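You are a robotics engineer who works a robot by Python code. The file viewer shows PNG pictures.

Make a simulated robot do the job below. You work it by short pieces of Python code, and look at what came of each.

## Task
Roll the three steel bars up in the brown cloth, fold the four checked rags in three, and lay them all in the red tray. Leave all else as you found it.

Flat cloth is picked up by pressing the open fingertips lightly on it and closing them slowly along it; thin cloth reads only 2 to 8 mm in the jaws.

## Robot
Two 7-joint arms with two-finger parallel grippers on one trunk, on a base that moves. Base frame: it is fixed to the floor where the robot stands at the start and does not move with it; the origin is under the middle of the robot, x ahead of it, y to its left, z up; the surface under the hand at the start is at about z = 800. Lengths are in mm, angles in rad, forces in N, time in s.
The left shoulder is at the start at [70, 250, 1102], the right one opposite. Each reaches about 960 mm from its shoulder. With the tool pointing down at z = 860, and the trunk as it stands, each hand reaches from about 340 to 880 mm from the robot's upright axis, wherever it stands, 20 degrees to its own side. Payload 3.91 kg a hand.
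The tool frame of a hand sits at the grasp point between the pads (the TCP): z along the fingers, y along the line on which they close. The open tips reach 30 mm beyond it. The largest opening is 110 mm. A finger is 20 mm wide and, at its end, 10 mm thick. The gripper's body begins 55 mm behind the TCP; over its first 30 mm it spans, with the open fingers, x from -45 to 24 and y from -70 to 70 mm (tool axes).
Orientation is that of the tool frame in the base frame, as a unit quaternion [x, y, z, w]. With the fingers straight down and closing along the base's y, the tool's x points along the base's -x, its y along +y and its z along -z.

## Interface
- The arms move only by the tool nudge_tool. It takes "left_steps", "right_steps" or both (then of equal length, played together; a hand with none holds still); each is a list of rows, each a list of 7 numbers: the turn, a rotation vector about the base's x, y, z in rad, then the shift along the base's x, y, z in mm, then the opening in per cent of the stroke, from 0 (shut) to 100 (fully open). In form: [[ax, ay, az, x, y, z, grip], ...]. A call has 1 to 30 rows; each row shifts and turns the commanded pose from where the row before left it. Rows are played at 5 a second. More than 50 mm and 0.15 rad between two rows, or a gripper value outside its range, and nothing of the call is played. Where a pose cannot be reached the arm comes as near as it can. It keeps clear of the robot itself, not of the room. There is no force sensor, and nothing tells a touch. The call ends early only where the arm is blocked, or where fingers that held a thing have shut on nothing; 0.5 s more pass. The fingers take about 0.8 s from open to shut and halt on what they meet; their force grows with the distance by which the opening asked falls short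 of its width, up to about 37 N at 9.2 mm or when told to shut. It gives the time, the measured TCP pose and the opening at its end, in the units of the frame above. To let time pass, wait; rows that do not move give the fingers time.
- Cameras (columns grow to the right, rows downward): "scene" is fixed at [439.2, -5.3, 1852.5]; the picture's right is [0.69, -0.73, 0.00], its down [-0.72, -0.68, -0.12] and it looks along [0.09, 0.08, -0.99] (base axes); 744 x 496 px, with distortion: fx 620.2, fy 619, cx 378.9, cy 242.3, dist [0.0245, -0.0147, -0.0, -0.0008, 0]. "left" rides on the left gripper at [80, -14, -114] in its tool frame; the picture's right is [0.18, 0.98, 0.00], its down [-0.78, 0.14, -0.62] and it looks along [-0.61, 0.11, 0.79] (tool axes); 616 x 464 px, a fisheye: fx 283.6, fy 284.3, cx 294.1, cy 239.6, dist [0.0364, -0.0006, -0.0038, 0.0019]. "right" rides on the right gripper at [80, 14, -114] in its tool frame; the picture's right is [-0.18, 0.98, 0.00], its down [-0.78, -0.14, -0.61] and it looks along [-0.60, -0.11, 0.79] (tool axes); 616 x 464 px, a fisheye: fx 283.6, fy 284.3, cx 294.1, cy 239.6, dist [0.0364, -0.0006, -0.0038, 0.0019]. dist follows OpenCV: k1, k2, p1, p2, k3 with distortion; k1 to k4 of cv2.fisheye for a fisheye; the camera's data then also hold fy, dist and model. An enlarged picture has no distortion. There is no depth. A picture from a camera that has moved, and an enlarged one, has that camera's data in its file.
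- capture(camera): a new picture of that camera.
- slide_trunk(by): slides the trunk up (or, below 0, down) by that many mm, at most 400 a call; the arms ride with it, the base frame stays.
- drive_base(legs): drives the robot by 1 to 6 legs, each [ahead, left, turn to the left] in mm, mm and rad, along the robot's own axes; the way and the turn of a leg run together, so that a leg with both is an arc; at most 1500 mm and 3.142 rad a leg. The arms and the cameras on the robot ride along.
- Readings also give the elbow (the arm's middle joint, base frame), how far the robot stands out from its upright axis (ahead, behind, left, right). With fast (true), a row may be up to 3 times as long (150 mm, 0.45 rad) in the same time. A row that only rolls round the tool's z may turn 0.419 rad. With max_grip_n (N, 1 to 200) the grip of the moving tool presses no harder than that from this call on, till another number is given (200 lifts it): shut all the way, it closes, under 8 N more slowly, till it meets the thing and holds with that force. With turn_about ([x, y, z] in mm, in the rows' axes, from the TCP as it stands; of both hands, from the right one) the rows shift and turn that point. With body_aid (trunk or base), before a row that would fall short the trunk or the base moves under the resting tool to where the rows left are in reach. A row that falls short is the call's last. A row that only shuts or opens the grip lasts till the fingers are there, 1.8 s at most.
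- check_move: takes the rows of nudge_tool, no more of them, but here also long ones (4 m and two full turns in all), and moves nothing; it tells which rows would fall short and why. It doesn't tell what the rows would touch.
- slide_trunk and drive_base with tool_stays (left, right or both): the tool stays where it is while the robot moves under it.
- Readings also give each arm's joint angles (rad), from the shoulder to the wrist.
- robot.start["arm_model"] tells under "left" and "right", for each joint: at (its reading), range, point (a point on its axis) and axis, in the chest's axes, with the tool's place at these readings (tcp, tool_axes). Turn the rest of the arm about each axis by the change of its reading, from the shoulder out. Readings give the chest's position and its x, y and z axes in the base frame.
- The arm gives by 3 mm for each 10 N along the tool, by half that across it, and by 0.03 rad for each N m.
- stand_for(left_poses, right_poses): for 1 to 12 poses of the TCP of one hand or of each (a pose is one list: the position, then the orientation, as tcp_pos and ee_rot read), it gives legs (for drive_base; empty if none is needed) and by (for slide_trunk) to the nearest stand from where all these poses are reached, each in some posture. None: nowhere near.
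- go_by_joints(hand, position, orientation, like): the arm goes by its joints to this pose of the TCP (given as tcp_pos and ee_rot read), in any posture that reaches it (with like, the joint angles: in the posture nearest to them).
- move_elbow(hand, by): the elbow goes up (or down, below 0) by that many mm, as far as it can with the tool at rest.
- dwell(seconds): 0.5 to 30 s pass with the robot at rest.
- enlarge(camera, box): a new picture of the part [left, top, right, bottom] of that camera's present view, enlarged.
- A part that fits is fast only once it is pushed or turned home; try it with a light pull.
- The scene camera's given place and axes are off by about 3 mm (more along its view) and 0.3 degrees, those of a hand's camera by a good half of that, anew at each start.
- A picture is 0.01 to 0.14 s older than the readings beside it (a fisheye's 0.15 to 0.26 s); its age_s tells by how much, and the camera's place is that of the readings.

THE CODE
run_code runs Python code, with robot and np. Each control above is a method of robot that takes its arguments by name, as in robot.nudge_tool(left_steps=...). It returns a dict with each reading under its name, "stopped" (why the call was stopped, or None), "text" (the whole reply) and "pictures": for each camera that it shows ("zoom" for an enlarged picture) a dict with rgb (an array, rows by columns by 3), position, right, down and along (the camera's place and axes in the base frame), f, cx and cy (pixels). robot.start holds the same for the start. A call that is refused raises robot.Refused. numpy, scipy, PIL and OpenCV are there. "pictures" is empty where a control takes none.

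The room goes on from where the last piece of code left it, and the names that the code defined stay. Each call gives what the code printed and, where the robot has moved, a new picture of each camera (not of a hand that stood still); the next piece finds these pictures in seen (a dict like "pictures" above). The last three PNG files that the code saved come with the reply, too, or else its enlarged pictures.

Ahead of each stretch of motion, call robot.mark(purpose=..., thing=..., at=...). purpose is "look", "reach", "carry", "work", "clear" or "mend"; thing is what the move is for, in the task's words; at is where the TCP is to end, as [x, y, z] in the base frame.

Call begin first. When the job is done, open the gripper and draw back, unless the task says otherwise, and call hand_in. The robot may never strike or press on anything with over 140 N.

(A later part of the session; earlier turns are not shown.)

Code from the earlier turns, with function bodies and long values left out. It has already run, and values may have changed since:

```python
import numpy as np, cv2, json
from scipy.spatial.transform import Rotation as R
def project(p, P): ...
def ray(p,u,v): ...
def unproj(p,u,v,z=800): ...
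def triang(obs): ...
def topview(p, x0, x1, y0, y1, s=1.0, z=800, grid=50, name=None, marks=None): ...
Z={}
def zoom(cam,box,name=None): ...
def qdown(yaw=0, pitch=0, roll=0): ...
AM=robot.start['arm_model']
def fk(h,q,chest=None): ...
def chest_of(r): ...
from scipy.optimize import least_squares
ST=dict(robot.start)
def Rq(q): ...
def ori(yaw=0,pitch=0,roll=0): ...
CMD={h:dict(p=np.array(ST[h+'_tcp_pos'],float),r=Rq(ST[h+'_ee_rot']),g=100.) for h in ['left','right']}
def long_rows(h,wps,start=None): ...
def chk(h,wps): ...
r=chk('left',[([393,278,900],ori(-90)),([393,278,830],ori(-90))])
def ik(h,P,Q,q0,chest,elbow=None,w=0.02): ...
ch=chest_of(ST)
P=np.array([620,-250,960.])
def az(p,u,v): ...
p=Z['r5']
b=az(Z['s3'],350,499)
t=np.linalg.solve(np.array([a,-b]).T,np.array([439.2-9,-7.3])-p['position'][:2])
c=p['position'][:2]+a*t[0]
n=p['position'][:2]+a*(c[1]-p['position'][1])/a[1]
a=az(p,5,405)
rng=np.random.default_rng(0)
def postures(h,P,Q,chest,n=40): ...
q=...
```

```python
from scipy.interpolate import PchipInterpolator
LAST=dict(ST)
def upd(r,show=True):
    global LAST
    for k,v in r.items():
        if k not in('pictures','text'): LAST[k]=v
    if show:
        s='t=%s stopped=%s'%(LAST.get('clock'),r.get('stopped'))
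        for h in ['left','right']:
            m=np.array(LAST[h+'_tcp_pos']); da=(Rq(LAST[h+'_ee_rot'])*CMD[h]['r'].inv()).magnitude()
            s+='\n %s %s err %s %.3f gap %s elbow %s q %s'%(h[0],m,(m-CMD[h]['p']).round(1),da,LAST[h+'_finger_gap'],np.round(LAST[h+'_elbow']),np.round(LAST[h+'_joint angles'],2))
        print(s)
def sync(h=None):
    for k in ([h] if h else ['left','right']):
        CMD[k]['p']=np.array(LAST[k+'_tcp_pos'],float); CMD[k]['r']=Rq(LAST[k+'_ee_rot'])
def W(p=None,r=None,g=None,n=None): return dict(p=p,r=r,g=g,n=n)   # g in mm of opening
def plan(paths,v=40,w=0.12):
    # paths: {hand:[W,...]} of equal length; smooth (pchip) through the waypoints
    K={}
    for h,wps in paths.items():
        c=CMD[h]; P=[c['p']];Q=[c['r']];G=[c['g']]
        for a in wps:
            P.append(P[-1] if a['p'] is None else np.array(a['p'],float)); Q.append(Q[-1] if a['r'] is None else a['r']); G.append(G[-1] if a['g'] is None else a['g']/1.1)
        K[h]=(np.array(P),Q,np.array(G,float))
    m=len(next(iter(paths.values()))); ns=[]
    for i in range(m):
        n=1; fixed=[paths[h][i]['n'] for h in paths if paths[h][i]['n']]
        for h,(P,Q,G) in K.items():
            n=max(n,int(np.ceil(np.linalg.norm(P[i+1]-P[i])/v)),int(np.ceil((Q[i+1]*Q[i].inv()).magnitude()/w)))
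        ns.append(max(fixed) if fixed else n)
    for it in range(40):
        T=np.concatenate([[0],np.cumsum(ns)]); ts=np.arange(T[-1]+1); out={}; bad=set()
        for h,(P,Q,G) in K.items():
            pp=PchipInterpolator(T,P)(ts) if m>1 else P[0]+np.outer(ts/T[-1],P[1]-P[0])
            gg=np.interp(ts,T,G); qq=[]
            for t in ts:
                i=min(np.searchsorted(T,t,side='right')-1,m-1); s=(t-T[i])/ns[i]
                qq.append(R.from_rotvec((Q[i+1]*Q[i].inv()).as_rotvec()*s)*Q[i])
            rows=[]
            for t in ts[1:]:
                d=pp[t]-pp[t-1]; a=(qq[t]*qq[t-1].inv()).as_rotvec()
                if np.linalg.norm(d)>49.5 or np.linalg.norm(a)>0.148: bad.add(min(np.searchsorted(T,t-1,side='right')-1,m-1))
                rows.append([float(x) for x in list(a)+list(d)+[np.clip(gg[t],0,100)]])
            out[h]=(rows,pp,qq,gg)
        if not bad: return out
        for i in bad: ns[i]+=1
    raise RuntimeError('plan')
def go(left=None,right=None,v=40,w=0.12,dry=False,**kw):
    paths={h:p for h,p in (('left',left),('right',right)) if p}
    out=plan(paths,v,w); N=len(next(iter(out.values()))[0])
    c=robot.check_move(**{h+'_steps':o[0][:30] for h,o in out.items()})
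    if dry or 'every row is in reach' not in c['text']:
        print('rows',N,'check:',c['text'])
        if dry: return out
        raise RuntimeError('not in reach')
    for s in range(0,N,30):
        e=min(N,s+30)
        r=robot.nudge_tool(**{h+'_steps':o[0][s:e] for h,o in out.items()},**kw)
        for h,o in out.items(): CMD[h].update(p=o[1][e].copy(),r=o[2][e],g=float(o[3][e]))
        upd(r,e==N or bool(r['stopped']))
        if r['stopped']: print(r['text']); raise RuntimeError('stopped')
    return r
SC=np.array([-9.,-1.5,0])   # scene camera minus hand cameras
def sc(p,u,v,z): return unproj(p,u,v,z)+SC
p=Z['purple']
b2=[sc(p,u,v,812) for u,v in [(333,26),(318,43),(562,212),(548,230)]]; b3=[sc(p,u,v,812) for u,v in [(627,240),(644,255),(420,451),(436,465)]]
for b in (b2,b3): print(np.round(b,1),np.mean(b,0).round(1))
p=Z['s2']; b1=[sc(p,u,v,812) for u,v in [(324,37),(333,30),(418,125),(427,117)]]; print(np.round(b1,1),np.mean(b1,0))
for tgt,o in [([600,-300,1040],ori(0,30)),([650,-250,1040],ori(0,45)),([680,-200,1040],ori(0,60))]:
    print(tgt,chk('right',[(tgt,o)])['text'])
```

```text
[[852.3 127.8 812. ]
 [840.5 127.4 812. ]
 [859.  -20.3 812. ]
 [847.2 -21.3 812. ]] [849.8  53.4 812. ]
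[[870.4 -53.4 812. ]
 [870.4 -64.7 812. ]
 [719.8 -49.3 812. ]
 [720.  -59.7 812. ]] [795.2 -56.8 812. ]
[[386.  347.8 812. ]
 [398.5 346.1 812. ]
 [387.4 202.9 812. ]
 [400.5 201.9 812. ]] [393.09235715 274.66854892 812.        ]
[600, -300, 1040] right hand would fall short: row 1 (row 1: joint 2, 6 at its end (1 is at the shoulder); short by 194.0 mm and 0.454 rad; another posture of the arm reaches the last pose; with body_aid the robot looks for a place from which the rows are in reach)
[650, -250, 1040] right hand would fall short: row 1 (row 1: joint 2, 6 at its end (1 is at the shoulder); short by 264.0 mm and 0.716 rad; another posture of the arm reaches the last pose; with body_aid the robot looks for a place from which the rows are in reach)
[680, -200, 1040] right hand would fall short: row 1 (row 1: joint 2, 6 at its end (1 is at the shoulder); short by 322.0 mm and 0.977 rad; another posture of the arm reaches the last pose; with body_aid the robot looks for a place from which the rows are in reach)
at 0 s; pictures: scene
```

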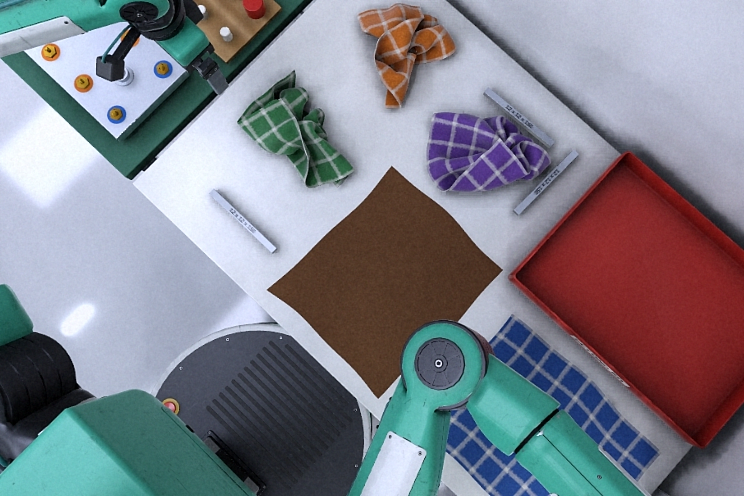

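```python
def simpath(h,q,wps,chest,p0,r0,n=8):
    for P,Q in wps:
        P=np.array(P,float)
        for s in np.linspace(0,1,n+1)[1:]:
            q,e,a,E=ik(h,p0+(P-p0)*s,R.from_rotvec((Q*r0.inv()).as_rotvec()*s)*r0,q,chest)
            if s in(0.5,1.0): print((p0+(P-p0)*s).round(),q.round(2),round(e,1),round(a,3),E.round())
        p0,r0=P,Q
    return q
ch2=(ch[0]+[0,0,150],ch[1])
q=np.array(ST['right_joint angles'])
q=simpath('right',q,[(CMD['right']['p'],ori())],ch2,CMD['right']['p']+[0,0,150],ori())
for tgt,o in [([560,-280,960],ori(0,0)),([620,-250,960],ori(0,20)),([560,-300,1000],ori(0,0,-25))]:
    print('--'); qq=simpath('right',q,[(tgt,o)],ch2,CMD['right']['p'],ori())
```

```text
[ 448. -458. 1114.] [ 1.35 -0.4   1.19  2.05  1.62  1.92  1.54] 0.0 0.0 [ 438. -111. 1178.]
[ 448. -458. 1039.] [ 1.15 -0.4   1.19  2.06  1.83  1.92  1.61] 0.0 0.0 [ 416. -111. 1106.]
--
[ 504. -369. 1000.] [ 0.82 -0.4   0.85  1.91  2.17  2.01  2.05] 43.4 0.059 [ 353. -107. 1007.]
[ 560. -280.  960.] [ 0.58 -0.4   0.48  1.8   2.46  2.01  2.52] 32.5 0.093 [ 290. -102.  951.]
--
[ 534. -354. 1000.] [ 0.69 -0.4   0.68  1.98  2.43  2.01  2.25] 21.5 0.057 [ 320. -105.  974.]
[ 620. -250.  960.] [ 0.54 -0.4   0.36  1.84  2.68  1.86  2.69] 0.0 0.0 [ 278. -100.  944.]
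--
[ 504. -379. 1020.] [ 0.72 -0.4   0.63  2.    2.09  2.01  2.09] 15.6 0.035 [ 327. -104.  981.]
[ 560. -300. 1000.] [ 0.58 -0.4   0.27  1.84  2.07  2.01  2.45] 0.6 0.002 [288. -98. 952.]
at 0 s; pictures: none, as the robot has not moved
```

```python
robot.mark(purpose='reach',thing='steel bar',at=[393,275,834])
r=robot.slide_trunk(by=150,tool_stays='both'); upd(r); print(r['chest position']); sync()
for tgt,o in [([600,-260,980],ori(0,20,-20)),([580,-280,980],ori(0,10,-25)),([620,-250,960],ori(0,20)),([560,-300,1000],ori(0,0,-25))]:
    print(tgt,chk('right',[(tgt,o)])['text'])
```

```text
t=2.2 stopped=None
 l [ 515.7  444.4 1016.8] err [-0.3  0.2 -0.8] 0.002 gap 110.1 elbow [ 194.  630. 1234.] q [ 1.87  1.29 -1.9   1.9   1.63 -1.5   0.59]
 r [ 447.7 -458.3 1039.1] err [-0.3  0.2 -0.3] 0.003 gap 110.1 elbow [ 434. -108. 1117.] q [ 1.32 -0.41  1.23  2.06  1.66  1.89  1.54]
[4.2, 1.4, 1202.7]
[600, -260, 980] right hand would fall short: row 1 (row 1: the arm would meet the robot's body; short by 254.0 mm and 0.489 rad; another posture of the arm reaches the last pose; with body_aid the robot looks for a place from which the rows are in reach)
[580, -280, 980] right hand would fall short: row 1 (row 1: the arm would meet the robot's body; short by 227.0 mm and 0.471 rad; another posture of the arm reaches the last pose; with body_aid the robot looks for a place from which the rows are in reach)
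[620, -250, 960] right hand would fall short: row 1 (row 1: the arm would meet the robot's body; short by 277.0 mm and 0.349 rad; another posture of the arm reaches the last pose; with body_aid the robot looks for a place from which the rows are in reach)
[560, -300, 1000] right hand would fall short: row 1 (row 1: the arm would meet the robot's body; short by 195.0 mm and 0.436 rad; another posture of the arm reaches the last pose; with body_aid the robot looks for a place from which the rows are in reach)
at 2 s; pictures: scene
```

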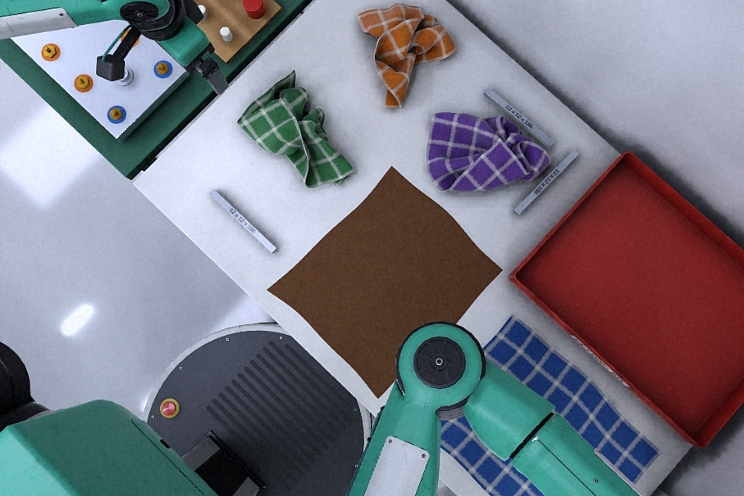

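```python
HB=np.array([[x,y,z] for x in(-45,24) for y in(-72,72) for z in(-55,-110)]+[[0,y,30] for y in(-68,68)]+[[105,14,-114],[105,14,-150]],float)
def boxd(P,lo,hi): return np.linalg.norm(np.maximum(0,np.maximum(lo-P,P-hi)),axis=-1)
POST=(np.array([500,-620,0.]),np.array([545,-534,2500.])); TAB=(np.array([308,-520,740.]),np.array([930,465,800.]))
def clear(h,q,chest):
    t,Rt,pts=fk(h,q,chest); hb=t+HB@Rt.T
    arm=np.vstack([np.linspace(pts[1],pts[3],6),np.linspace(pts[3],pts[5],8),np.linspace(pts[5],pts[6],2)])
    return t,min(boxd(hb,*POST).min(),boxd(arm,*POST).min()-65),min(boxd(hb,*TAB).min(),boxd(arm,*TAB).min()-65),pts
def jeval(h,q0,q1,chest,show=False):
    t0=fk(h,q0,chest)[0]; t1=fk(h,q1,chest)[0]; u=(t1-t0)/np.linalg.norm(t1-t0); L=np.linalg.norm(t1-t0); o=[]
    for s in np.linspace(0,1,15):
        t,a,b,pts=clear(h,q0+(q1-q0)*s,chest); k=np.clip((t-t0)@u,0,L)
        o.append([np.linalg.norm(t-t0-k*u),min(t0[2],t1[2])-t[2],a,b])
        if show: print(round(s,2),t.round(),'wrist',pts[5].round(),'elbow',pts[3].round(),np.round(o[-1]))
    o=np.array(o); return o[:,0].max(),o[:,1].max(),o[1:,2].min(),o[:,3].min()
ch=chest_of(LAST); q0=np.array(LAST['right_joint angles'])
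for P,o in [([600,-150,980],ori(0)),([600,-150,980],ori(90)),([450,-100,1000],ori(45)),([700,-100,1000],ori(0))]:
    q1,e,a,E=ik('right',np.array(P,float),o,np.array([1.5,0.7,-1.5,1.7,1.6,-1.6,0.]),ch); print(P,q1.round(2),E.round(),np.round(jeval('right',q0,q1,ch)))
jeval('right',q0,q1,ch,True)
```

```text
[600, -150, 980] [ 1.47  0.62 -1.51  1.7   1.49 -1.58  1.07] [ 406. -466. 1169.] [701.   0.   5. 150.]
[600, -150, 980] [ 1.49  0.62 -1.55  1.69  1.5  -1.56 -0.5 ] [ 407. -466. 1177.] [707.  -0.   0. 150.]
[450, -100, 1000] [ 1.49  0.62 -1.52  2.13  1.52 -1.61  0.72] [ 406. -468. 1177.] [684.  -0.  16. 170.]
[700, -100, 1000] [ 1.52  0.36 -1.52  1.25  1.52 -1.59  0.89] [ 451. -374. 1186.] [705.   0.   0. 170.]
0.0 [ 444. -460. 1040.] wrist [ 446. -461. 1230.] elbow [ 435. -108. 1117.] [  0. -40.  10. 210.]
0.07 [ 469. -531. 1129.] wrist [ 459. -452. 1302.] elbow [ 443. -127. 1124.] [ 117. -129.    0.  259.]
0.14 [ 487. -575. 1247.] wrist [ 468. -430. 1369.] elbow [ 450. -146. 1131.] [ 241. -247.    0.  266.]
0.21 [ 495. -579. 1382.] wrist [ 474. -396. 1428.] elbow [ 456. -165. 1139.] [ 365. -382.    0.  274.]
0.29 [ 499. -535. 1514.] wrist [ 479. -350. 1476.] elbow [ 461. -184. 1145.] [ 483. -514.    0.  280.]
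0.36 [ 501. -448. 1625.] wrist [ 486. -298. 1509.] elbow [ 465. -202. 1152.] [ 587. -625.   23.  287.]
0.43 [ 507. -325. 1697.] wrist [ 496. -241. 1527.] elbow [ 467. -220. 1158.] [ 667. -697.  136.  293.]
0.5 [ 523. -186. 1717.] wrist [ 510. -184. 1527.] elbow [ 469. -238. 1163.] [ 705. -717.  233.  298.]
0.57 [ 550.  -51. 1683.] wrist [ 529. -132. 1512.] elbow [ 469. -256. 1168.] [ 692. -683.  214.  303.]
0.64 [ 586.   57. 1598.] wrist [ 554.  -89. 1481.] elbow [ 469. -275. 1172.] [ 629. -598.  196.  307.]
0.71 [ 628.  122. 1477.] wrist [ 582.  -58. 1437.] elbow [ 467. -294. 1176.] [ 531. -477.  177.  311.]
0.79 [ 667.  135. 1338.] wrist [ 614.  -42. 1382.] elbow [ 465. -313. 1179.] [ 413. -338.  158.  314.]
0.86 [ 696.   95. 1201.] wrist [ 645.  -43. 1321.] elbow [ 461. -333. 1181.] [ 280. -201.  140.  316.]
0.93 [ 708.   12. 1084.] wrist [ 675.  -63. 1255.] elbow [ 457. -353. 1184.] [140. -84. 121. 230.]
1.0 [ 700. -100. 1000.] wrist [ 700. -100. 1190.] elbow [ 451. -374. 1186.] [  0.   0. 102. 170.]
at 2 s; pictures: none, as the robot has not moved
```

```python
from scipy.optimize import minimize
def mkfast(h):
    m=AM[h]; A=np.array(m['axis']); A/=np.linalg.norm(A,axis=1)[:,None]; Pt=np.array(m['point']); at=np.array(m['at']); tcp=np.array(m['tcp']); TA=np.array(m['tool_axes']).T
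    Ks=[np.array([[0,-a[2],a[1]],[a[2],0,-a[0]],[-a[1],a[0],0]]) for a in A]
    def f(Q,chest):
        n=len(Q); Rm=np.tile(chest[1],(n,1,1)); t=np.tile(chest[0],(n,1)); pts=[]
        for i in range(7):
            pts.append(Rm@Pt[i]+t); d=(Q[:,i]-at[i])[:,None,None]
            Ri=np.eye(3)+np.sin(d)*Ks[i]+(1-np.cos(d))*(Ks[i]@Ks[i])
            t=t+np.einsum('nij,nj->ni',Rm,Pt[i]-Ri@Pt[i]); Rm=Rm@Ri
        return Rm@tcp+t,Rm@TA,np.stack(pts,1)
    return f
FK={h:mkfast(h) for h in AM}
def seg(h,qa,qb,chest,n=25):
    Q=np.linspace(qa,qb,n); t,Rt,pts=FK[h](Q,chest)
    u=t[-1]-t[0]; L=np.linalg.norm(u); u/=L; k=np.clip((t-t[0])@u,0,L)
    dev=np.linalg.norm(t-t[0]-k[:,None]*u,axis=1); sink=min(t[0,2],t[-1,2])-t[:,2]
    hb=t[:,None]+np.einsum('nij,kj->nki',Rt,HB)
    s=np.linspace(0,1,8)[None,:,None]
    arm=np.concatenate([pts[:,1:2]+(pts[:,3:4]-pts[:,1:2])*s,pts[:,3:4]+(pts[:,5:6]-pts[:,3:4])*s,pts[:,6:7]],1)
    po=np.minimum(boxd(hb,*POST).min(1),boxd(arm,*POST).min(1)-65); ta=np.minimum(boxd(hb,*TAB).min(1),boxd(arm,*TAB).min(1)-65)
    return dev,sink,po,ta,t,Q,pts
lo,hi=np.array(AM['right']['range']).T
qf,e,a,E=ik('right',np.array([700,-80,960.]),ori(0),np.array([1.5,0.5,-1.5,1.4,1.6,-1.6,0.9]),ch); print(qf.round(2),E)
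def cost(x):
    c=0; qs=[q0]+list(x.reshape(-1,7))+[qf]
    for i in range(len(qs)-1):
        dev,sink,po,ta,t,Q,pts=seg('right',qs[i],qs[i+1],ch)
        need=np.minimum(10+np.arange(25)*9,100) if i==0 else 100
        c+=np.sum(np.maximum(0,dev-130)**2)*.01+np.sum(np.maximum(0,sink-15)**2)*.02+np.sum(np.maximum(0,need-po)**2)*.02+np.sum(np.maximum(0,70-ta)**2)*.02
        c+=np.linalg.norm(np.diff(t,axis=0),axis=1).sum()*.03+np.linalg.norm(qs[i+1]-qs[i])*3
        c+=np.sum(np.maximum(0,(-0.41+0.8*np.clip(1.32-Q[:,0],0,.4))-Q[:,1])**2)*500
    return c
best=[]
for k in range(8):
    x0=np.array([0.9,0,0.1,1.,1.6,0,1.2])+rng.normal(0,.4,7); s=minimize(cost,np.clip(x0,lo+.1,hi-.1),bounds=list(zip(lo+.08,hi-.08)),method='L-BFGS-B'); best.append((s.fun,s.x))
best.sort(key=lambda a:a[0])
for f_,x in best[:3]: print(round(f_,1),x.round(2))
qm=best[0][1]
for qa,qb in [(q0,qm),(qm,qf)]:
    dev,sink,po,ta,t,Q,pts=seg('right',qa,qb,ch)
    for i in range(0,25,3): print(t[i].round(),'wr',pts[i,5].round(),'el',pts[i,3].round(),round(dev[i]),round(sink[i]),'post',round(po[i]),'tab',round(ta[i]))
```

```text
[ 1.48  0.32 -1.56  1.22  1.49 -1.53  0.9 ] [ 454.58918271 -357.12295458 1167.67492372]
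169.9 [ 2.09 -0.32 -0.19  0.11  2.78  1.13  0.03]
170.7 [ 2.09 -0.32 -0.19  0.11  2.78  1.14  1.01]
170.7 [ 2.09 -0.32 -0.19  0.11  2.78  1.13  1.01]
[ 444. -460. 1040.] wr [ 446. -461. 1230.] el [ 435. -108. 1117.] 0 0 post 10 tab 210
[ 571. -467. 1144.] wr [ 527. -429. 1325.] el [ 443. -111. 1155.] 97 -104 post 19 tab 290
[ 674. -430. 1268.] wr [ 584. -369. 1424.] el [ 446. -113. 1194.] 150 -228 post 62 tab 329
[ 746. -356. 1388.] wr [ 619. -287. 1512.] el [ 446. -115. 1233.] 158 -348 post 149 tab 356
[ 789. -260. 1483.] wr [ 636. -196. 1576.] el [ 442. -116. 1271.] 131 -443 post 260 tab 374
[ 812. -164. 1541.] wr [ 644. -110. 1612.] el [ 433. -117. 1308.] 87 -501 post 350 tab 388
[ 827.  -88. 1563.] wr [ 653.  -42. 1622.] el [ 422. -118. 1343.] 46 -522 post 352 tab 398
[ 841.  -48. 1558.] wr [ 665.   -3. 1615.] el [ 407. -119. 1376.] 21 -518 post 356 tab 403
[ 854.  -52. 1542.] wr [6.82e+02 1.00e+00 1.60e+03] el [ 389. -120. 1408.] 0 -501 post 360 tab 403
[ 854.  -52. 1542.] wr [6.82e+02 1.00e+00 1.60e+03] el [ 389. -120. 1408.] 0 -582 post 360 tab 403
[ 876.  -88. 1624.] wr [ 695.  -36. 1596.] el [ 412. -148. 1386.] 92 -664 post 331 tab 403
[ 870.  -74. 1674.] wr [ 706.  -59. 1579.] el [ 431. -176. 1360.] 135 -714 post 300 tab 399
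[ 856.  -18. 1665.] wr [ 716.  -69. 1547.] el [ 447. -205. 1331.] 128 -705 post 268 tab 393
[ 844.   49. 1585.] wr [ 726.  -71. 1498.] el [ 458. -235. 1300.] 111 -625 post 237 tab 384
[ 832.   93. 1443.] wr [ 733.  -68. 1433.] el [ 465. -265. 1268.] 150 -483 post 207 tab 371
[ 809.   86. 1266.] wr [ 734.  -66. 1351.] el [ 467. -295. 1234.] 153 -306 post 176 tab 356
[ 765.   23. 1094.] wr [ 725.  -69. 1255.] el [ 463. -326. 1200.] 101 -134 post 146 tab 235
[700. -80. 960.] wr [ 700.  -80. 1150.] el [ 455. -357. 1168.] 0 0 post 118 tab 130
at 2 s; pictures: none, as the robot has not moved
```

```python
s2,r1=Z['s2'],Z['r1']
for a,b in [((549,454),(156,65)),((547,369),(174,174)),((352,259),(407,105)),((433,257),(407,105))]:
    print(triang([(s2,*a),(r1,*b)]))
for z in (250,):
    print([unproj(s2,u,v,z).round()[:2] for u,v in [(240,340),(275,283),(330,247),(390,234),(440,240),(563,360),(572,400),(565,460)]])
print([unproj(Z['r2'],u,v,120).round()[:2] for u,v in [(448,0),(455,80),(490,157)]])
print([unproj(Z['l1'],u,v,150).round()[:2] for u,v in [(508,0),(510,60),(505,105)]])
```

```text
(array([  98.57715826, -237.56505737,  364.70753515]), [array([-8.2, 48.1]), array([19.6, 59.4])])
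(array([ 152.91653062, -154.16721242,  131.85440867]), [array([-13.4,  37.6]), array([ 8.7, 36.9])])
(array([133.12756742, 237.02121563, 267.06557865]), [array([-3.2,  4. ]), array([-2.3,  7.4])])
(array([212.60552372, 119.38872438, 427.26066767]), [array([-16.2,  25.5]), array([-11.3,  44.7])])
[array([-82., 282.]), array([ 23., 306.]), array([127., 281.]), array([211., 224.]), array([261., 156.]), array([ 259., -128.]), array([ 223., -182.]), array([ 147., -239.])]
[array([   7., -285.]), array([  89., -280.]), array([ 192., -221.])]
[array([-53., 292.]), array([  3., 303.]), array([ 54., 298.])]
at 2 s; pictures: none, as the robot has not moved
```

```python
robot.mark(purpose='reach',thing='steel bar',at=[393,275,834])
r=go(left=[W([393,275,885],ori(-90),44)])
p=robot.capture(camera='left')['pictures']['left']; A1=p
topview(p,330,460,170,380,4,z=812,grid=20,name='a.png')
```

```text
t=6.0 stopped=None
 l [391.4 273.8 886.9] err [-1.6 -1.2  1.9] 0.006 gap 44.1 elbow [ 264.  600. 1204.] q [ 1.62  1.11 -2.05  2.33  1.27 -1.24 -0.3 ]
 r [ 447.7 -458.4 1039.5] err [ 0.  -0.1  0.4] 0.000 gap 110.1 elbow [ 434. -108. 1118.] q [ 1.32 -0.41  1.23  2.06  1.66  1.89  1.54]
at 6 s; pictures: scene, left, a.png
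```

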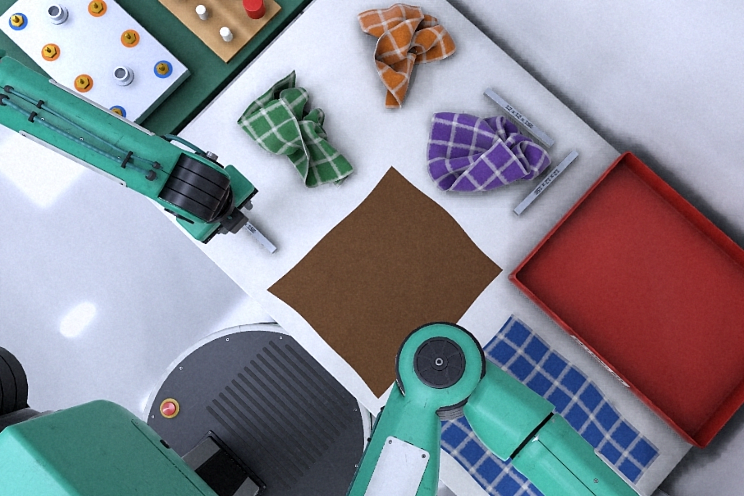

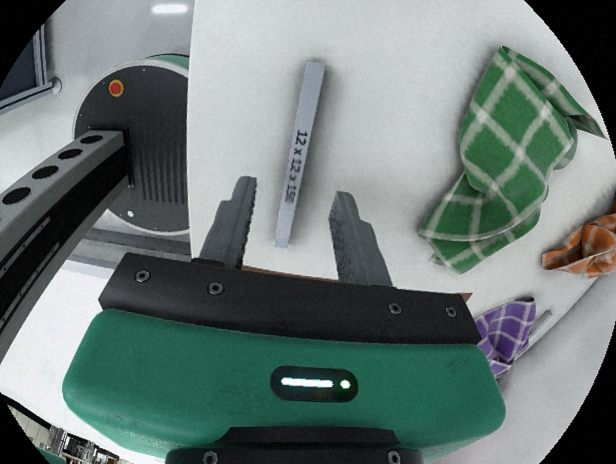

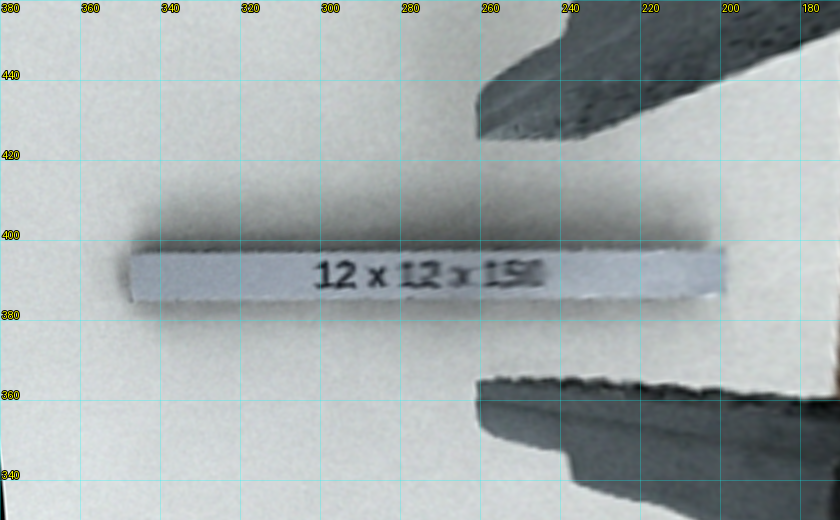

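```python
r=go(left=[W([392,274,833],None,36,n=4)])
r=go(left=[W(None,None,0,n=1)])
assert 7<LAST['left_finger_gap']<14
robot.mark(purpose='carry',thing='steel bar',at=[511,27,835])
r=go(left=[W([396,265,868],n=2),W([500,50,868]),W([511,28,848],n=2),W([511,28,835],n=2)])
```

```text
t=7.3 stopped=None
 l [390.8 272.8 835.2] err [-1.2 -1.2  2.2] 0.005 gap 36.0 elbow [ 277.  592. 1180.] q [ 1.5   1.07 -2.08  2.26  1.16 -1.16 -0.28]
 r [ 447.8 -458.4 1039.5] err [ 0.1 -0.1  0.4] 0.000 gap 110.1 elbow [ 434. -108. 1118.] q [ 1.32 -0.41  1.23  2.06  1.66  1.89  1.54]
t=7.8 stopped=None
 l [391.  272.8 835.3] err [-1.  -1.2  2.3] 0.009 gap 11.4 elbow [ 277.  592. 1180.] q [ 1.5   1.07 -2.08  2.26  1.16 -1.16 -0.28]
 r [ 447.7 -458.5 1039.5] err [ 0.  -0.2  0.4] 0.000 gap 110.1 elbow [ 434. -108. 1118.] q [ 1.32 -0.41  1.23  2.06  1.66  1.89  1.54]
t=11.3 stopped=None
 l [509.7  27.1 837.2] err [-1.3 -0.9  2.2] 0.008 gap 11.4 elbow [ 449.  372. 1157.] q [ 1.47  0.36 -1.91  1.77  1.39 -1.22 -0.1 ]
 r [ 447.7 -459.7 1039.3] err [ 0.  -1.4  0.2] 0.000 gap 110.1 elbow [ 435. -108. 1117.] q [ 1.32 -0.41  1.23  2.06  1.66  1.89  1.54]
at 11 s; pictures: scene, left
```

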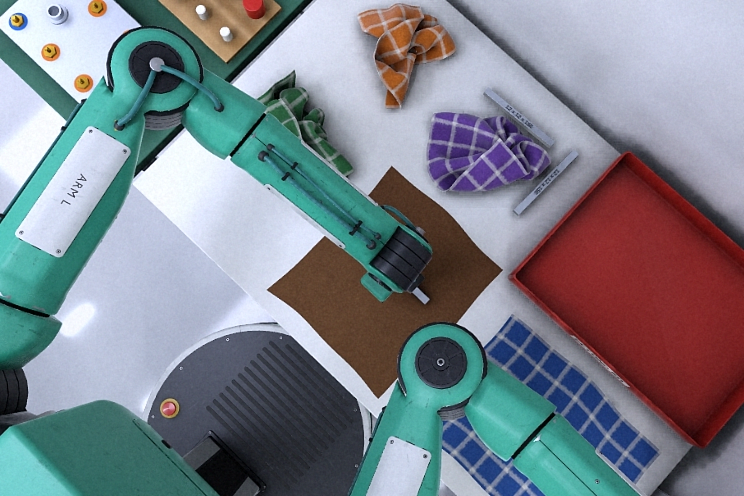

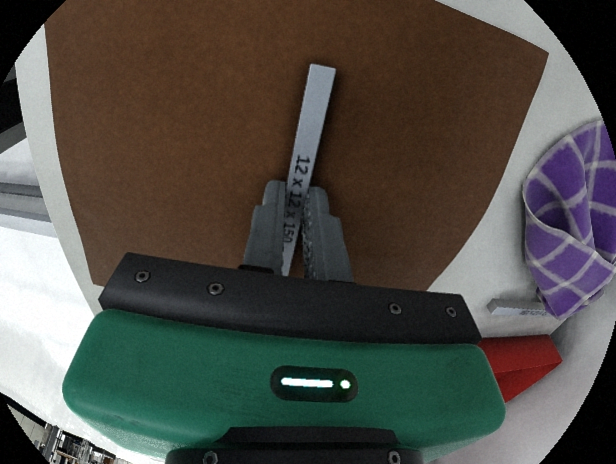

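```python
CMD['left']['p']+=[-1.2,-1.0,2.2]
robot.mark(purpose='clear',thing='steel bar',at=[490,130,940])
r=go(left=[W([510,27,836.5],None,12,n=1),W(None,None,26,n=2),W([508,32,875],n=2),W([490,130,940],None,40)])
robot.mark(purpose='reach',thing='steel bar',at=[795,-57,833])
r=robot.drive_base(legs=[[0,100,0],[60,100,0]]); upd(r); print(r['text']); sync()
```

```text
t=13.8 stopped=None
 l [490.3 129.6 940.4] err [ 0.3 -0.4  0.4] 0.003 gap 40.5 elbow [ 398.  478. 1223.] q [ 1.66  0.65 -1.86  2.04  1.52 -1.32 -0.19]
 r [ 448.1 -459.7 1039.2] err [ 0.4 -1.4  0.1] 0.000 gap 110.1 elbow [ 435. -108. 1116.] q [ 1.33 -0.41  1.22  2.06  1.65  1.9   1.54]
t=15.8 stopped=None
 l [546.3 328.4 942.2] err [ 56.3 198.4   2.2] 0.004 gap 40.5 elbow [ 456.  680. 1224.] q [ 1.66  0.66 -1.86  2.05  1.52 -1.32 -0.18]
 r [ 504.6 -261.2 1039.1] err [ 56.9 197.1   0. ] 0.004 gap 110.1 elbow [ 494.   92. 1116.] q [ 1.33 -0.41  1.22  2.06  1.65  1.9   1.54]
clock: 15.8
left_tcp_pos: [546.3, 328.4, 942.2]
left_ee_rot: [0.707, 0.707, 0.001, 0.002]
left_finger_gap: 40.5
left_joint angles: [1.662, 0.656, -1.864, 2.046, 1.522, -1.323, -0.185]
left_elbow: [456.1, 680.1, 1224.0]
right_tcp_pos: [504.6, -261.2, 1039.1]
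right_ee_rot: [0.001, 1.0, 0.004, -0.003]
right_finger_gap: 110.1
right_joint angles: [1.328, -0.407, 1.223, 2.065, 1.651, 1.897, 1.538]
right_elbow: [493.9, 92.0, 1116.1]
trunk travel left (down, up): [-634.0, 306.0]
robot x, y, heading: [57.9, 200.8, 0.003]
stands out: [540.0, 290.0, 550.0, 530.0]
chest position: [62.0, 198.5, 1199.3]
chest axes: [[1.0, 0.0006, -0.0028], [-0.0006, 1.0, 0.0021], [0.0028, -0.0021, 1.0]]
at 16 s; pictures: scene, right, left
```

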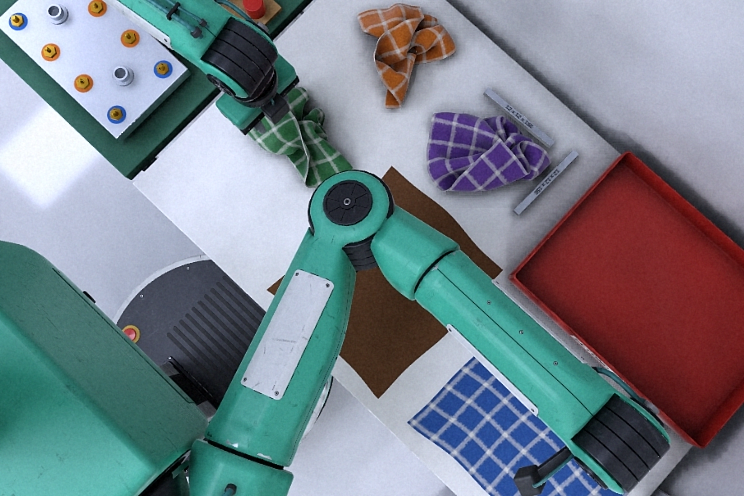

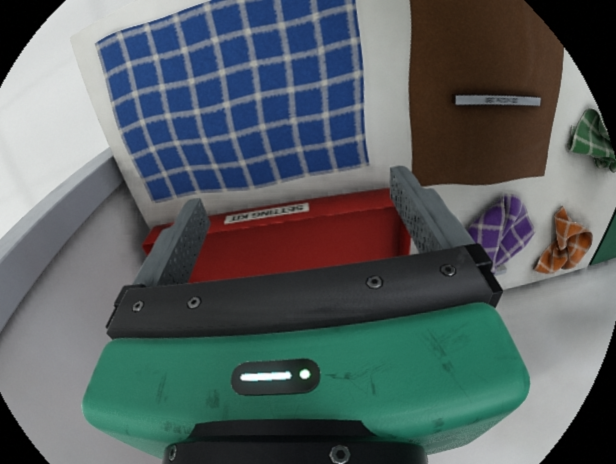

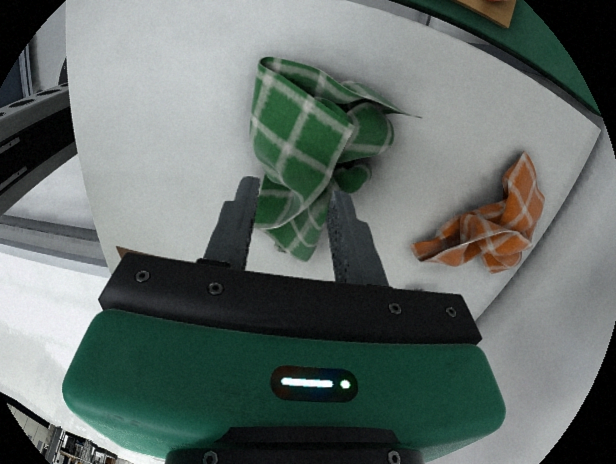

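```python
ch=chest_of(LAST)
P=np.array([785,-57,1000.]); ql,e,a,E=ik('right',P,ori(0),np.array([1.6,0.5,-1.7,1.2,1.6,-1.5,0.9]),ch); print(ql.round(2),e,E)
try:
    r=robot.go_by_joints(hand='right',position=[float(x) for x in P],orientation=[float(x) for x in ori(0).as_quat()],like=[float(x) for x in ql]); upd(r); print(r['text']); sync('right')
except robot.Refused as ex: print('refused',ex)
```

```text
[ 1.61  0.58 -1.67  1.21  1.63 -1.51  0.62] 6.72184201670419e-05 [ 473.15940447 -256.11965149 1210.86018449]
refused it found no way there; nothing moved
at 16 s; pictures: scene
```

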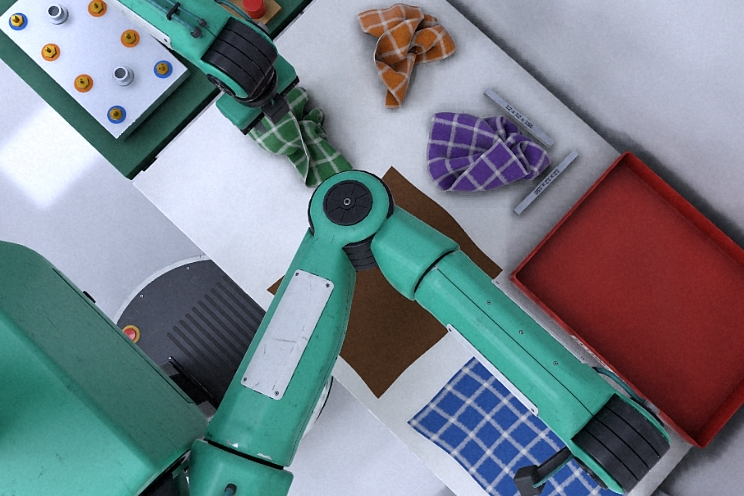

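```python
q0=np.array(LAST['right_joint angles'])
qf,e,a,E=ik('right',np.array([795,-57,930.]),ori(0),ql,ch); print(qf.round(2))
def cost(x):
    c=0; qs=[q0]+list(x.reshape(-1,7))+[qf]
    for i in range(len(qs)-1):
        dev,sink,po,ta,t,Q,pts=seg('right',qs[i],qs[i+1],ch)
        c+=np.sum(np.maximum(0,dev-150)**2)*.01+np.sum(np.maximum(0,sink-20)**2)*.02+np.sum(np.maximum(0,100-po)**2)*.02+np.sum(np.maximum(0,90-ta)**2)*.02
        c+=np.linalg.norm(np.diff(t,axis=0),axis=1).sum()*.06+np.linalg.norm(qs[i+1]-qs[i])*4+np.linalg.norm(np.diff(pts[:,3],axis=0),axis=1).sum()*.02
        c+=np.sum(np.maximum(0,(-0.41+0.8*np.clip(1.32-Q[:,0],0,.4))-Q[:,1])**2)*500+np.sum(np.maximum(0,t[:,1]-80)**2)*.01
    return c
for nv in (1,2):
    best=[]
    for k in range(8):
        x0=np.concatenate([np.array([1.1,0,0.,0.6,1.6,0,1.2])+rng.normal(0,.4,7) for j in range(nv)])
        s=minimize(cost,np.clip(x0,np.tile(lo,nv)+.1,np.tile(hi,nv)-.1),bounds=list(zip(lo+.08,hi-.08))*nv,method='L-BFGS-B'); best.append((s.fun,s.x))
    best.sort(key=lambda a:a[0])
    for f_,x in best[:3]: print(round(f_,1),x.round(2))
    qs=[q0]+list(best[0][1].reshape(-1,7))+[qf]; globals()['QS%d'%nv]=qs
    for qa,qb in zip(qs[:-1],qs[1:]):
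        dev,sink,po,ta,t,Q,pts=seg('right',qa,qb,ch)
        for i in range(0,25,4): print(t[i].round(),'wr',pts[i,5].astype(int),'el',pts[i,3].round(),round(dev[i]),round(sink[i]),'post',round(po[i]),'tab',round(ta[i]))
```

```text
[ 1.52  0.55 -1.7   1.13  1.59 -1.41  0.59]
113.1 [ 1.36 -0.14 -0.28  0.13  0.97  1.46  1.13]
113.1 [ 1.36 -0.14 -0.28  0.13  0.97  1.46  1.13]
113.1 [ 1.36 -0.14 -0.28  0.13  0.97  1.46  1.13]
[ 501. -262. 1041.] wr [ 501 -263 1230] el [ 494.   89. 1116.] 0 0 post 199 tab 210
[ 596. -285. 1126.] wr [ 613 -226 1306] el [ 500.   74. 1121.] 82 -86 post 192 tab 256
[ 684. -267. 1215.] wr [ 710 -144 1357] el [ 505.   60. 1126.] 135 -174 post 270 tab 261
[ 763. -215. 1284.] wr [ 786  -42 1360] el [ 510.   47. 1130.] 153 -243 post 350 tab 265
[ 832. -143. 1313.] wr [ 841   46 1305] el [ 514.   35. 1134.] 134 -273 post 424 tab 269
[ 891.  -78. 1293.] wr [ 873   90 1206] el [ 517.   22. 1136.] 79 -253 post 478 tab 271
[ 934.  -46. 1230.] wr [ 881   70 1089] el [ 519.   10. 1137.] 0 -189 post 469 tab 224
[ 934.  -46. 1230.] wr [ 881   70 1089] el [ 519.   10. 1137.] 0 -300 post 469 tab 224
[ 998.  -44. 1298.] wr [ 890   23 1156] el [ 524.  -32. 1144.] 94 -368 post 435 tab 279
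[1038.   -2. 1318.] wr [ 884   -1 1204] el [ 525.  -74. 1152.] 143 -388 post 395 tab 287
[1046.   48. 1269.] wr [ 870  -12 1225] el [ 522. -116. 1159.] 151 -339 post 353 tab 294
[1012.   67. 1160.] wr [ 852  -19 1215] el [ 513. -159. 1165.] 152 -230 post 310 tab 300
[ 927.   30. 1028.] wr [ 828  -31 1178] el [ 499. -202. 1172.] 114 -98 post 267 tab 178
[795. -57. 930.] wr [ 794  -57 1120] el [ 480. -243. 1177.] 0 0 post 226 tab 100
code15:17: RuntimeWarning: invalid value encountered in divide
  u=t[-1]-t[0]; L=np.linalg.norm(u); u/=L; k=np.clip((t-t[0])@u,0,L)
95.9 [ 0.86 -0.05  0.1   0.77  1.19  1.43  1.23  1.08  0.52 -0.75  0.67  2.
 -0.93  0.8 ]
95.9 [ 0.86 -0.05  0.1   0.77  1.19  1.43  1.23  1.08  0.52 -0.75  0.67  2.
 -0.93  0.8 ]
95.9 [ 0.86 -0.05  0.1   0.77  1.19  1.43  1.23  1.08  0.52 -0.75  0.67  2.
 -0.93  0.8 ]
[ 501. -262. 1041.] wr [ 501 -263 1230] el [ 494.   89. 1116.] 0 -29 post 199 tab 210
[ 552. -300. 1072.] wr [ 578 -253 1254] el [ 494.   68. 1089.] 56 -61 post 163 tab 224
[ 608. -319. 1102.] wr [ 655 -221 1257] el [ 491.   47. 1062.] 97 -90 post 170 tab 197
[ 670. -316. 1120.] wr [ 725 -173 1232] el [ 485.   26. 1034.] 118 -108 post 227 tab 169
[ 733. -295. 1115.] wr [ 781 -120 1171] el [ 475.    6. 1007.] 111 -104 post 263 tab 142
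[ 791. -262. 1080.] wr [ 814  -73 1078] el [462. -14. 980.] 72 -69 post 305 tab 115
[ 833. -226. 1011.] wr [815 -43 959] el [445. -34. 955.] 0 0 post 359 tab 90
[ 833. -226. 1011.] wr [815 -43 959] el [445. -34. 955.] 0 -54 post 359 tab 90
[ 916. -228. 1036.] wr [824 -71 978] el [454. -69. 967.] 74 -79 post 399 tab 102
[ 980. -207. 1046.] wr [ 829 -102  993] el [ 460. -105.  980.] 116 -88 post 365 tab 115
[1016. -174. 1037.] wr [ 832 -136 1005] el [ 462. -140.  995.] 124 -80 post 330 tab 130
[1019. -144. 1014.] wr [ 831 -174 1014] el [ 461. -174. 1011.] 104 -56 post 295 tab 129
[ 989. -127.  984.] wr [ 826 -217 1020] el [ 456. -207. 1028.] 63 -26 post 259 tab 111
[ 932. -130.  957.] wr [ 816 -264 1025] el [ 447. -240. 1045.] 0 0 post 222 tab 92
[ 932. -130.  957.] wr [ 816 -264 1025] el [ 447. -240. 1045.] 0 -27 post 222 tab 92
[917. -84. 967.] wr [ 827 -221 1062] el [ 457. -240. 1067.] 37 -37 post 232 tab 97
[896. -50. 967.] wr [ 830 -179 1090] el [ 465. -239. 1088.] 58 -37 post 232 tab 97
[871. -31. 960.] wr [ 828 -140 1109] el [ 471. -240. 1110.] 63 -30 post 231 tab 95
[846. -26. 950.] wr [ 820 -105 1120] el [ 476. -241. 1133.] 53 -20 post 229 tab 93
[820. -35. 939.] wr [ 809  -77 1123] el [ 479. -242. 1155.] 31 -9 post 228 tab 94
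[795. -57. 930.] wr [ 794  -57 1120] el [ 480. -243. 1177.] 0 0 post 226 tab 100
at 16 s; pictures: none, as the robot has not moved
```

```python
for i,q in enumerate(QS2[1:]):
    t,Rt,pts=fk('right',q,chest_of(LAST)); Q=R.from_matrix(Rt)
    if i==2: t=np.array([795,-57,930.]); Q=ori(0)
    try:
        r=robot.go_by_joints(hand='right',position=[float(x) for x in t],orientation=[float(x) for x in Q.as_quat()],like=[float(x) for x in q]); upd(r,False); sync('right'); upd(r)
        if r['stopped'] or np.abs(np.array(LAST['right_joint angles'])-q).max()>0.5: print('differs',q.round(2)); break
    except robot.Refused as ex: print('refused',i,ex); break
```

```text
refused 0 it found no way there; nothing moved
at 16 s; pictures: scene
```

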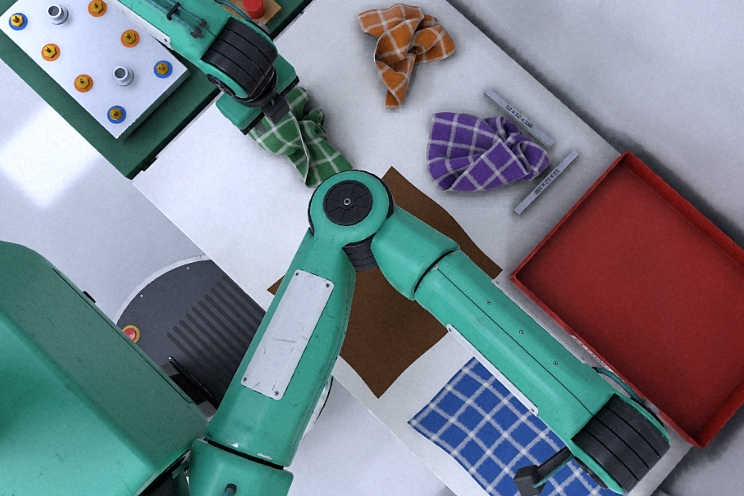

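```python
def jpath(h,qs,n=8):
    out=[]
    for qa,qb in zip(qs[:-1],qs[1:]):
        t,Rt,pts=FK[h](np.linspace(qa,qb,n+1)[1:],chest_of(LAST)); out+=[(a,R.from_matrix(b)) for a,b in zip(t,Rt)]
    return out
wp=jpath('right',QS2)
print(chk('right',wp)['text']); print(chk('right',wp[:2])['text']); print(chk('right',wp[:8])['text'])
print(chk('right',[(CMD['right']['p']+[-10,-30,10],ori())])['text'])
```

```text
right hand would fall short: row 15, 16, 17, 18, 19, 20, 21, 22, 23, 24 (row 15: joint 3, 7 at its end (1 is at the shoulder); short by 4.0 mm and 0.035 rad; another posture of the arm reaches the last pose; with body_aid the robot looks for a place from which the rows are in reach)
every row is in reach
every row is in reach
every row is in reach
at 16 s; pictures: scene
```

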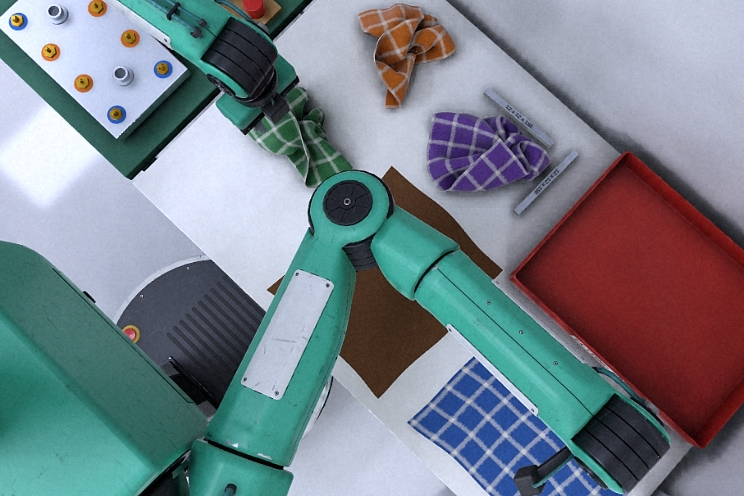

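```python
r=go(right=[W(p,q) for p,q in wp[:3]],v=45,w=0.145)
for i,q in enumerate(QS2[1:]):
    t,Rt,pts=fk('right',q,chest_of(LAST)); Q=R.from_matrix(Rt)
    if i==2: t=np.array([795,-57,930.]); Q=ori(0)
    try:
        r=robot.go_by_joints(hand='right',position=[float(x) for x in t],orientation=[float(x) for x in Q.as_quat()],like=[float(x) for x in q]); upd(r,False); sync('right'); upd(r)
        if r['stopped'] or np.abs(np.array(LAST['right_joint angles'])-q).max()>0.5: print('differs',q.round(2)); break
    except robot.Refused as ex: print('refused',i,ex); break
```

```text
t=18.3 stopped=None
 l [548.3 331.3 940.9] err [ 2.   2.9 -1.3] 0.005 gap 40.5 elbow [ 456.  680. 1223.] q [ 1.66  0.66 -1.86  2.04  1.52 -1.32 -0.19]
 r [ 623.8 -317.7 1108.8] err [0.4 2.2 1.1] 0.006 gap 110.1 elbow [ 493.   62. 1074.] q [ 1.21 -0.32  0.89  1.6   1.41  1.64  1.41]
refused 0 it found no way there; nothing moved
at 18 s; pictures: scene, right
```

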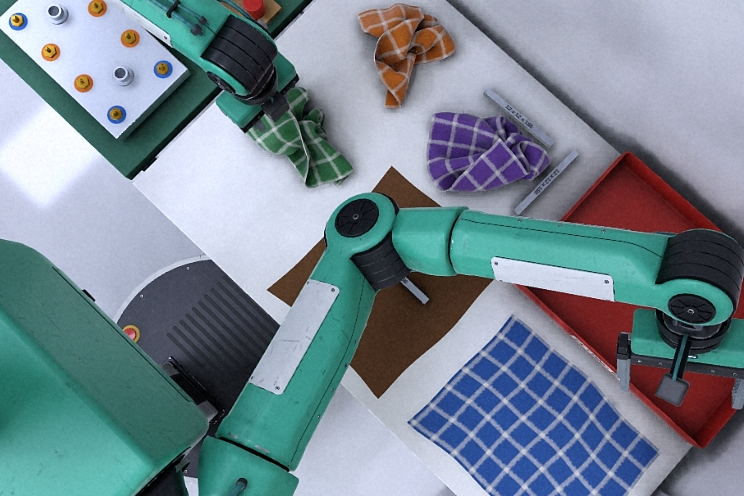

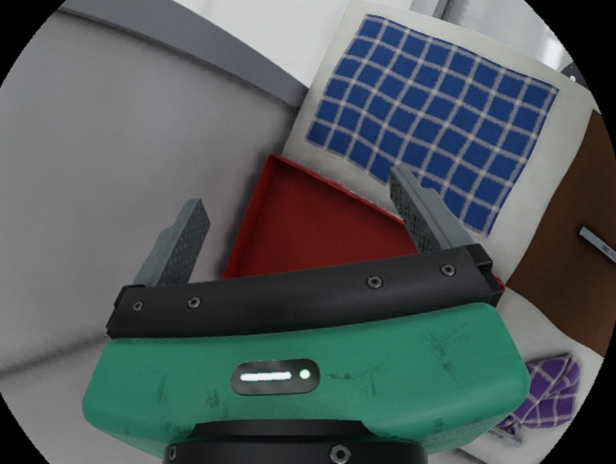

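```python
def gj(h,t,Q,q=None):
    try:
        kw={} if q is None else dict(like=[float(x) for x in q])
        r=robot.go_by_joints(hand=h,position=[float(x) for x in t],orientation=[float(x) for x in Q.as_quat()],**kw); upd(r,False); sync(h); upd(r); return True
    except robot.Refused as ex: print('refused',np.round(t),ex); return False
def gq(h,q):
    t,Rt,pts=fk(h,q,chest_of(LAST)); return gj(h,t,R.from_matrix(Rt),q)
ok=gj('right',[795,-57,960],ori(0),qf) or gq('right',QS2[2])
if not ok:
    qc=np.array(LAST['right_joint angles'])
    for s in (0.8,0.6):
        if gq('right',qc+(QS2[1]-qc)*s): break
```

```text
t=25.9 stopped=None
 l [548.  331.  940.9] err [ 1.7  2.6 -1.3] 0.005 gap 40.5 elbow [ 456.  681. 1223.] q [ 1.66  0.66 -1.86  2.05  1.52 -1.32 -0.18]
 r [794.7 -56.3 960.2] err [0. 0. 0.] 0.000 gap 110.1 elbow [ 475. -250. 1184.] q [ 1.53  0.58 -1.62  1.18  1.56 -1.48  0.61]
at 26 s; pictures: scene, right
```

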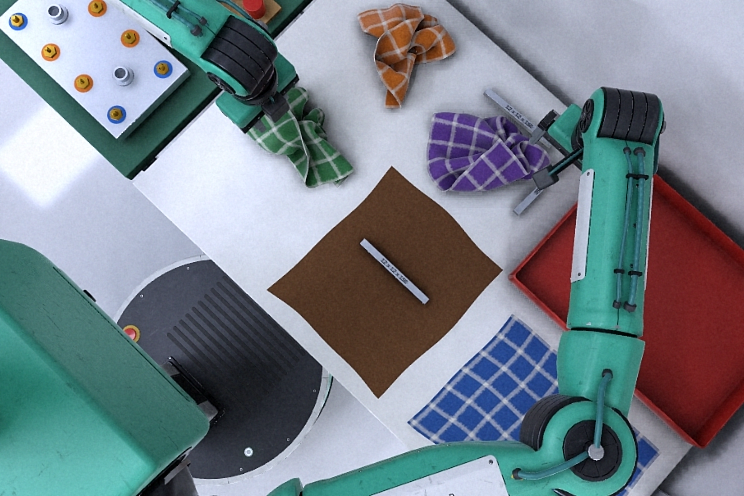

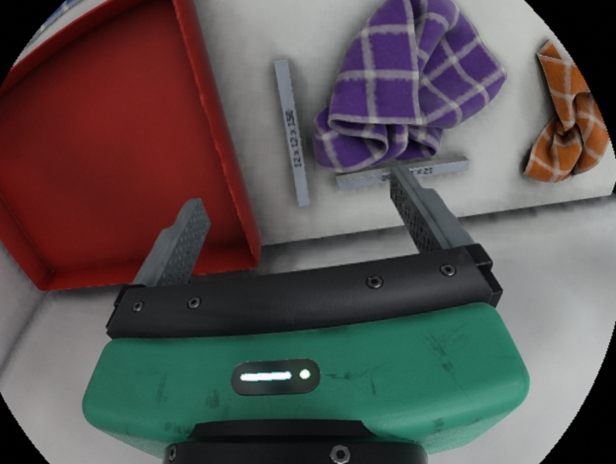

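```python
p=robot.capture(camera='right')['pictures']['right']; A2=p
topview(p,690,900,-130,160,3.5,z=811,grid=20,name='a.png')
ps=robot.capture(camera='scene')['pictures']['scene']
topview(ps,300,700,-150,210,2.2,z=802,grid=50,name='b.png')
sync('left')
```

```text
at 26 s; pictures: a.png, b.png
```

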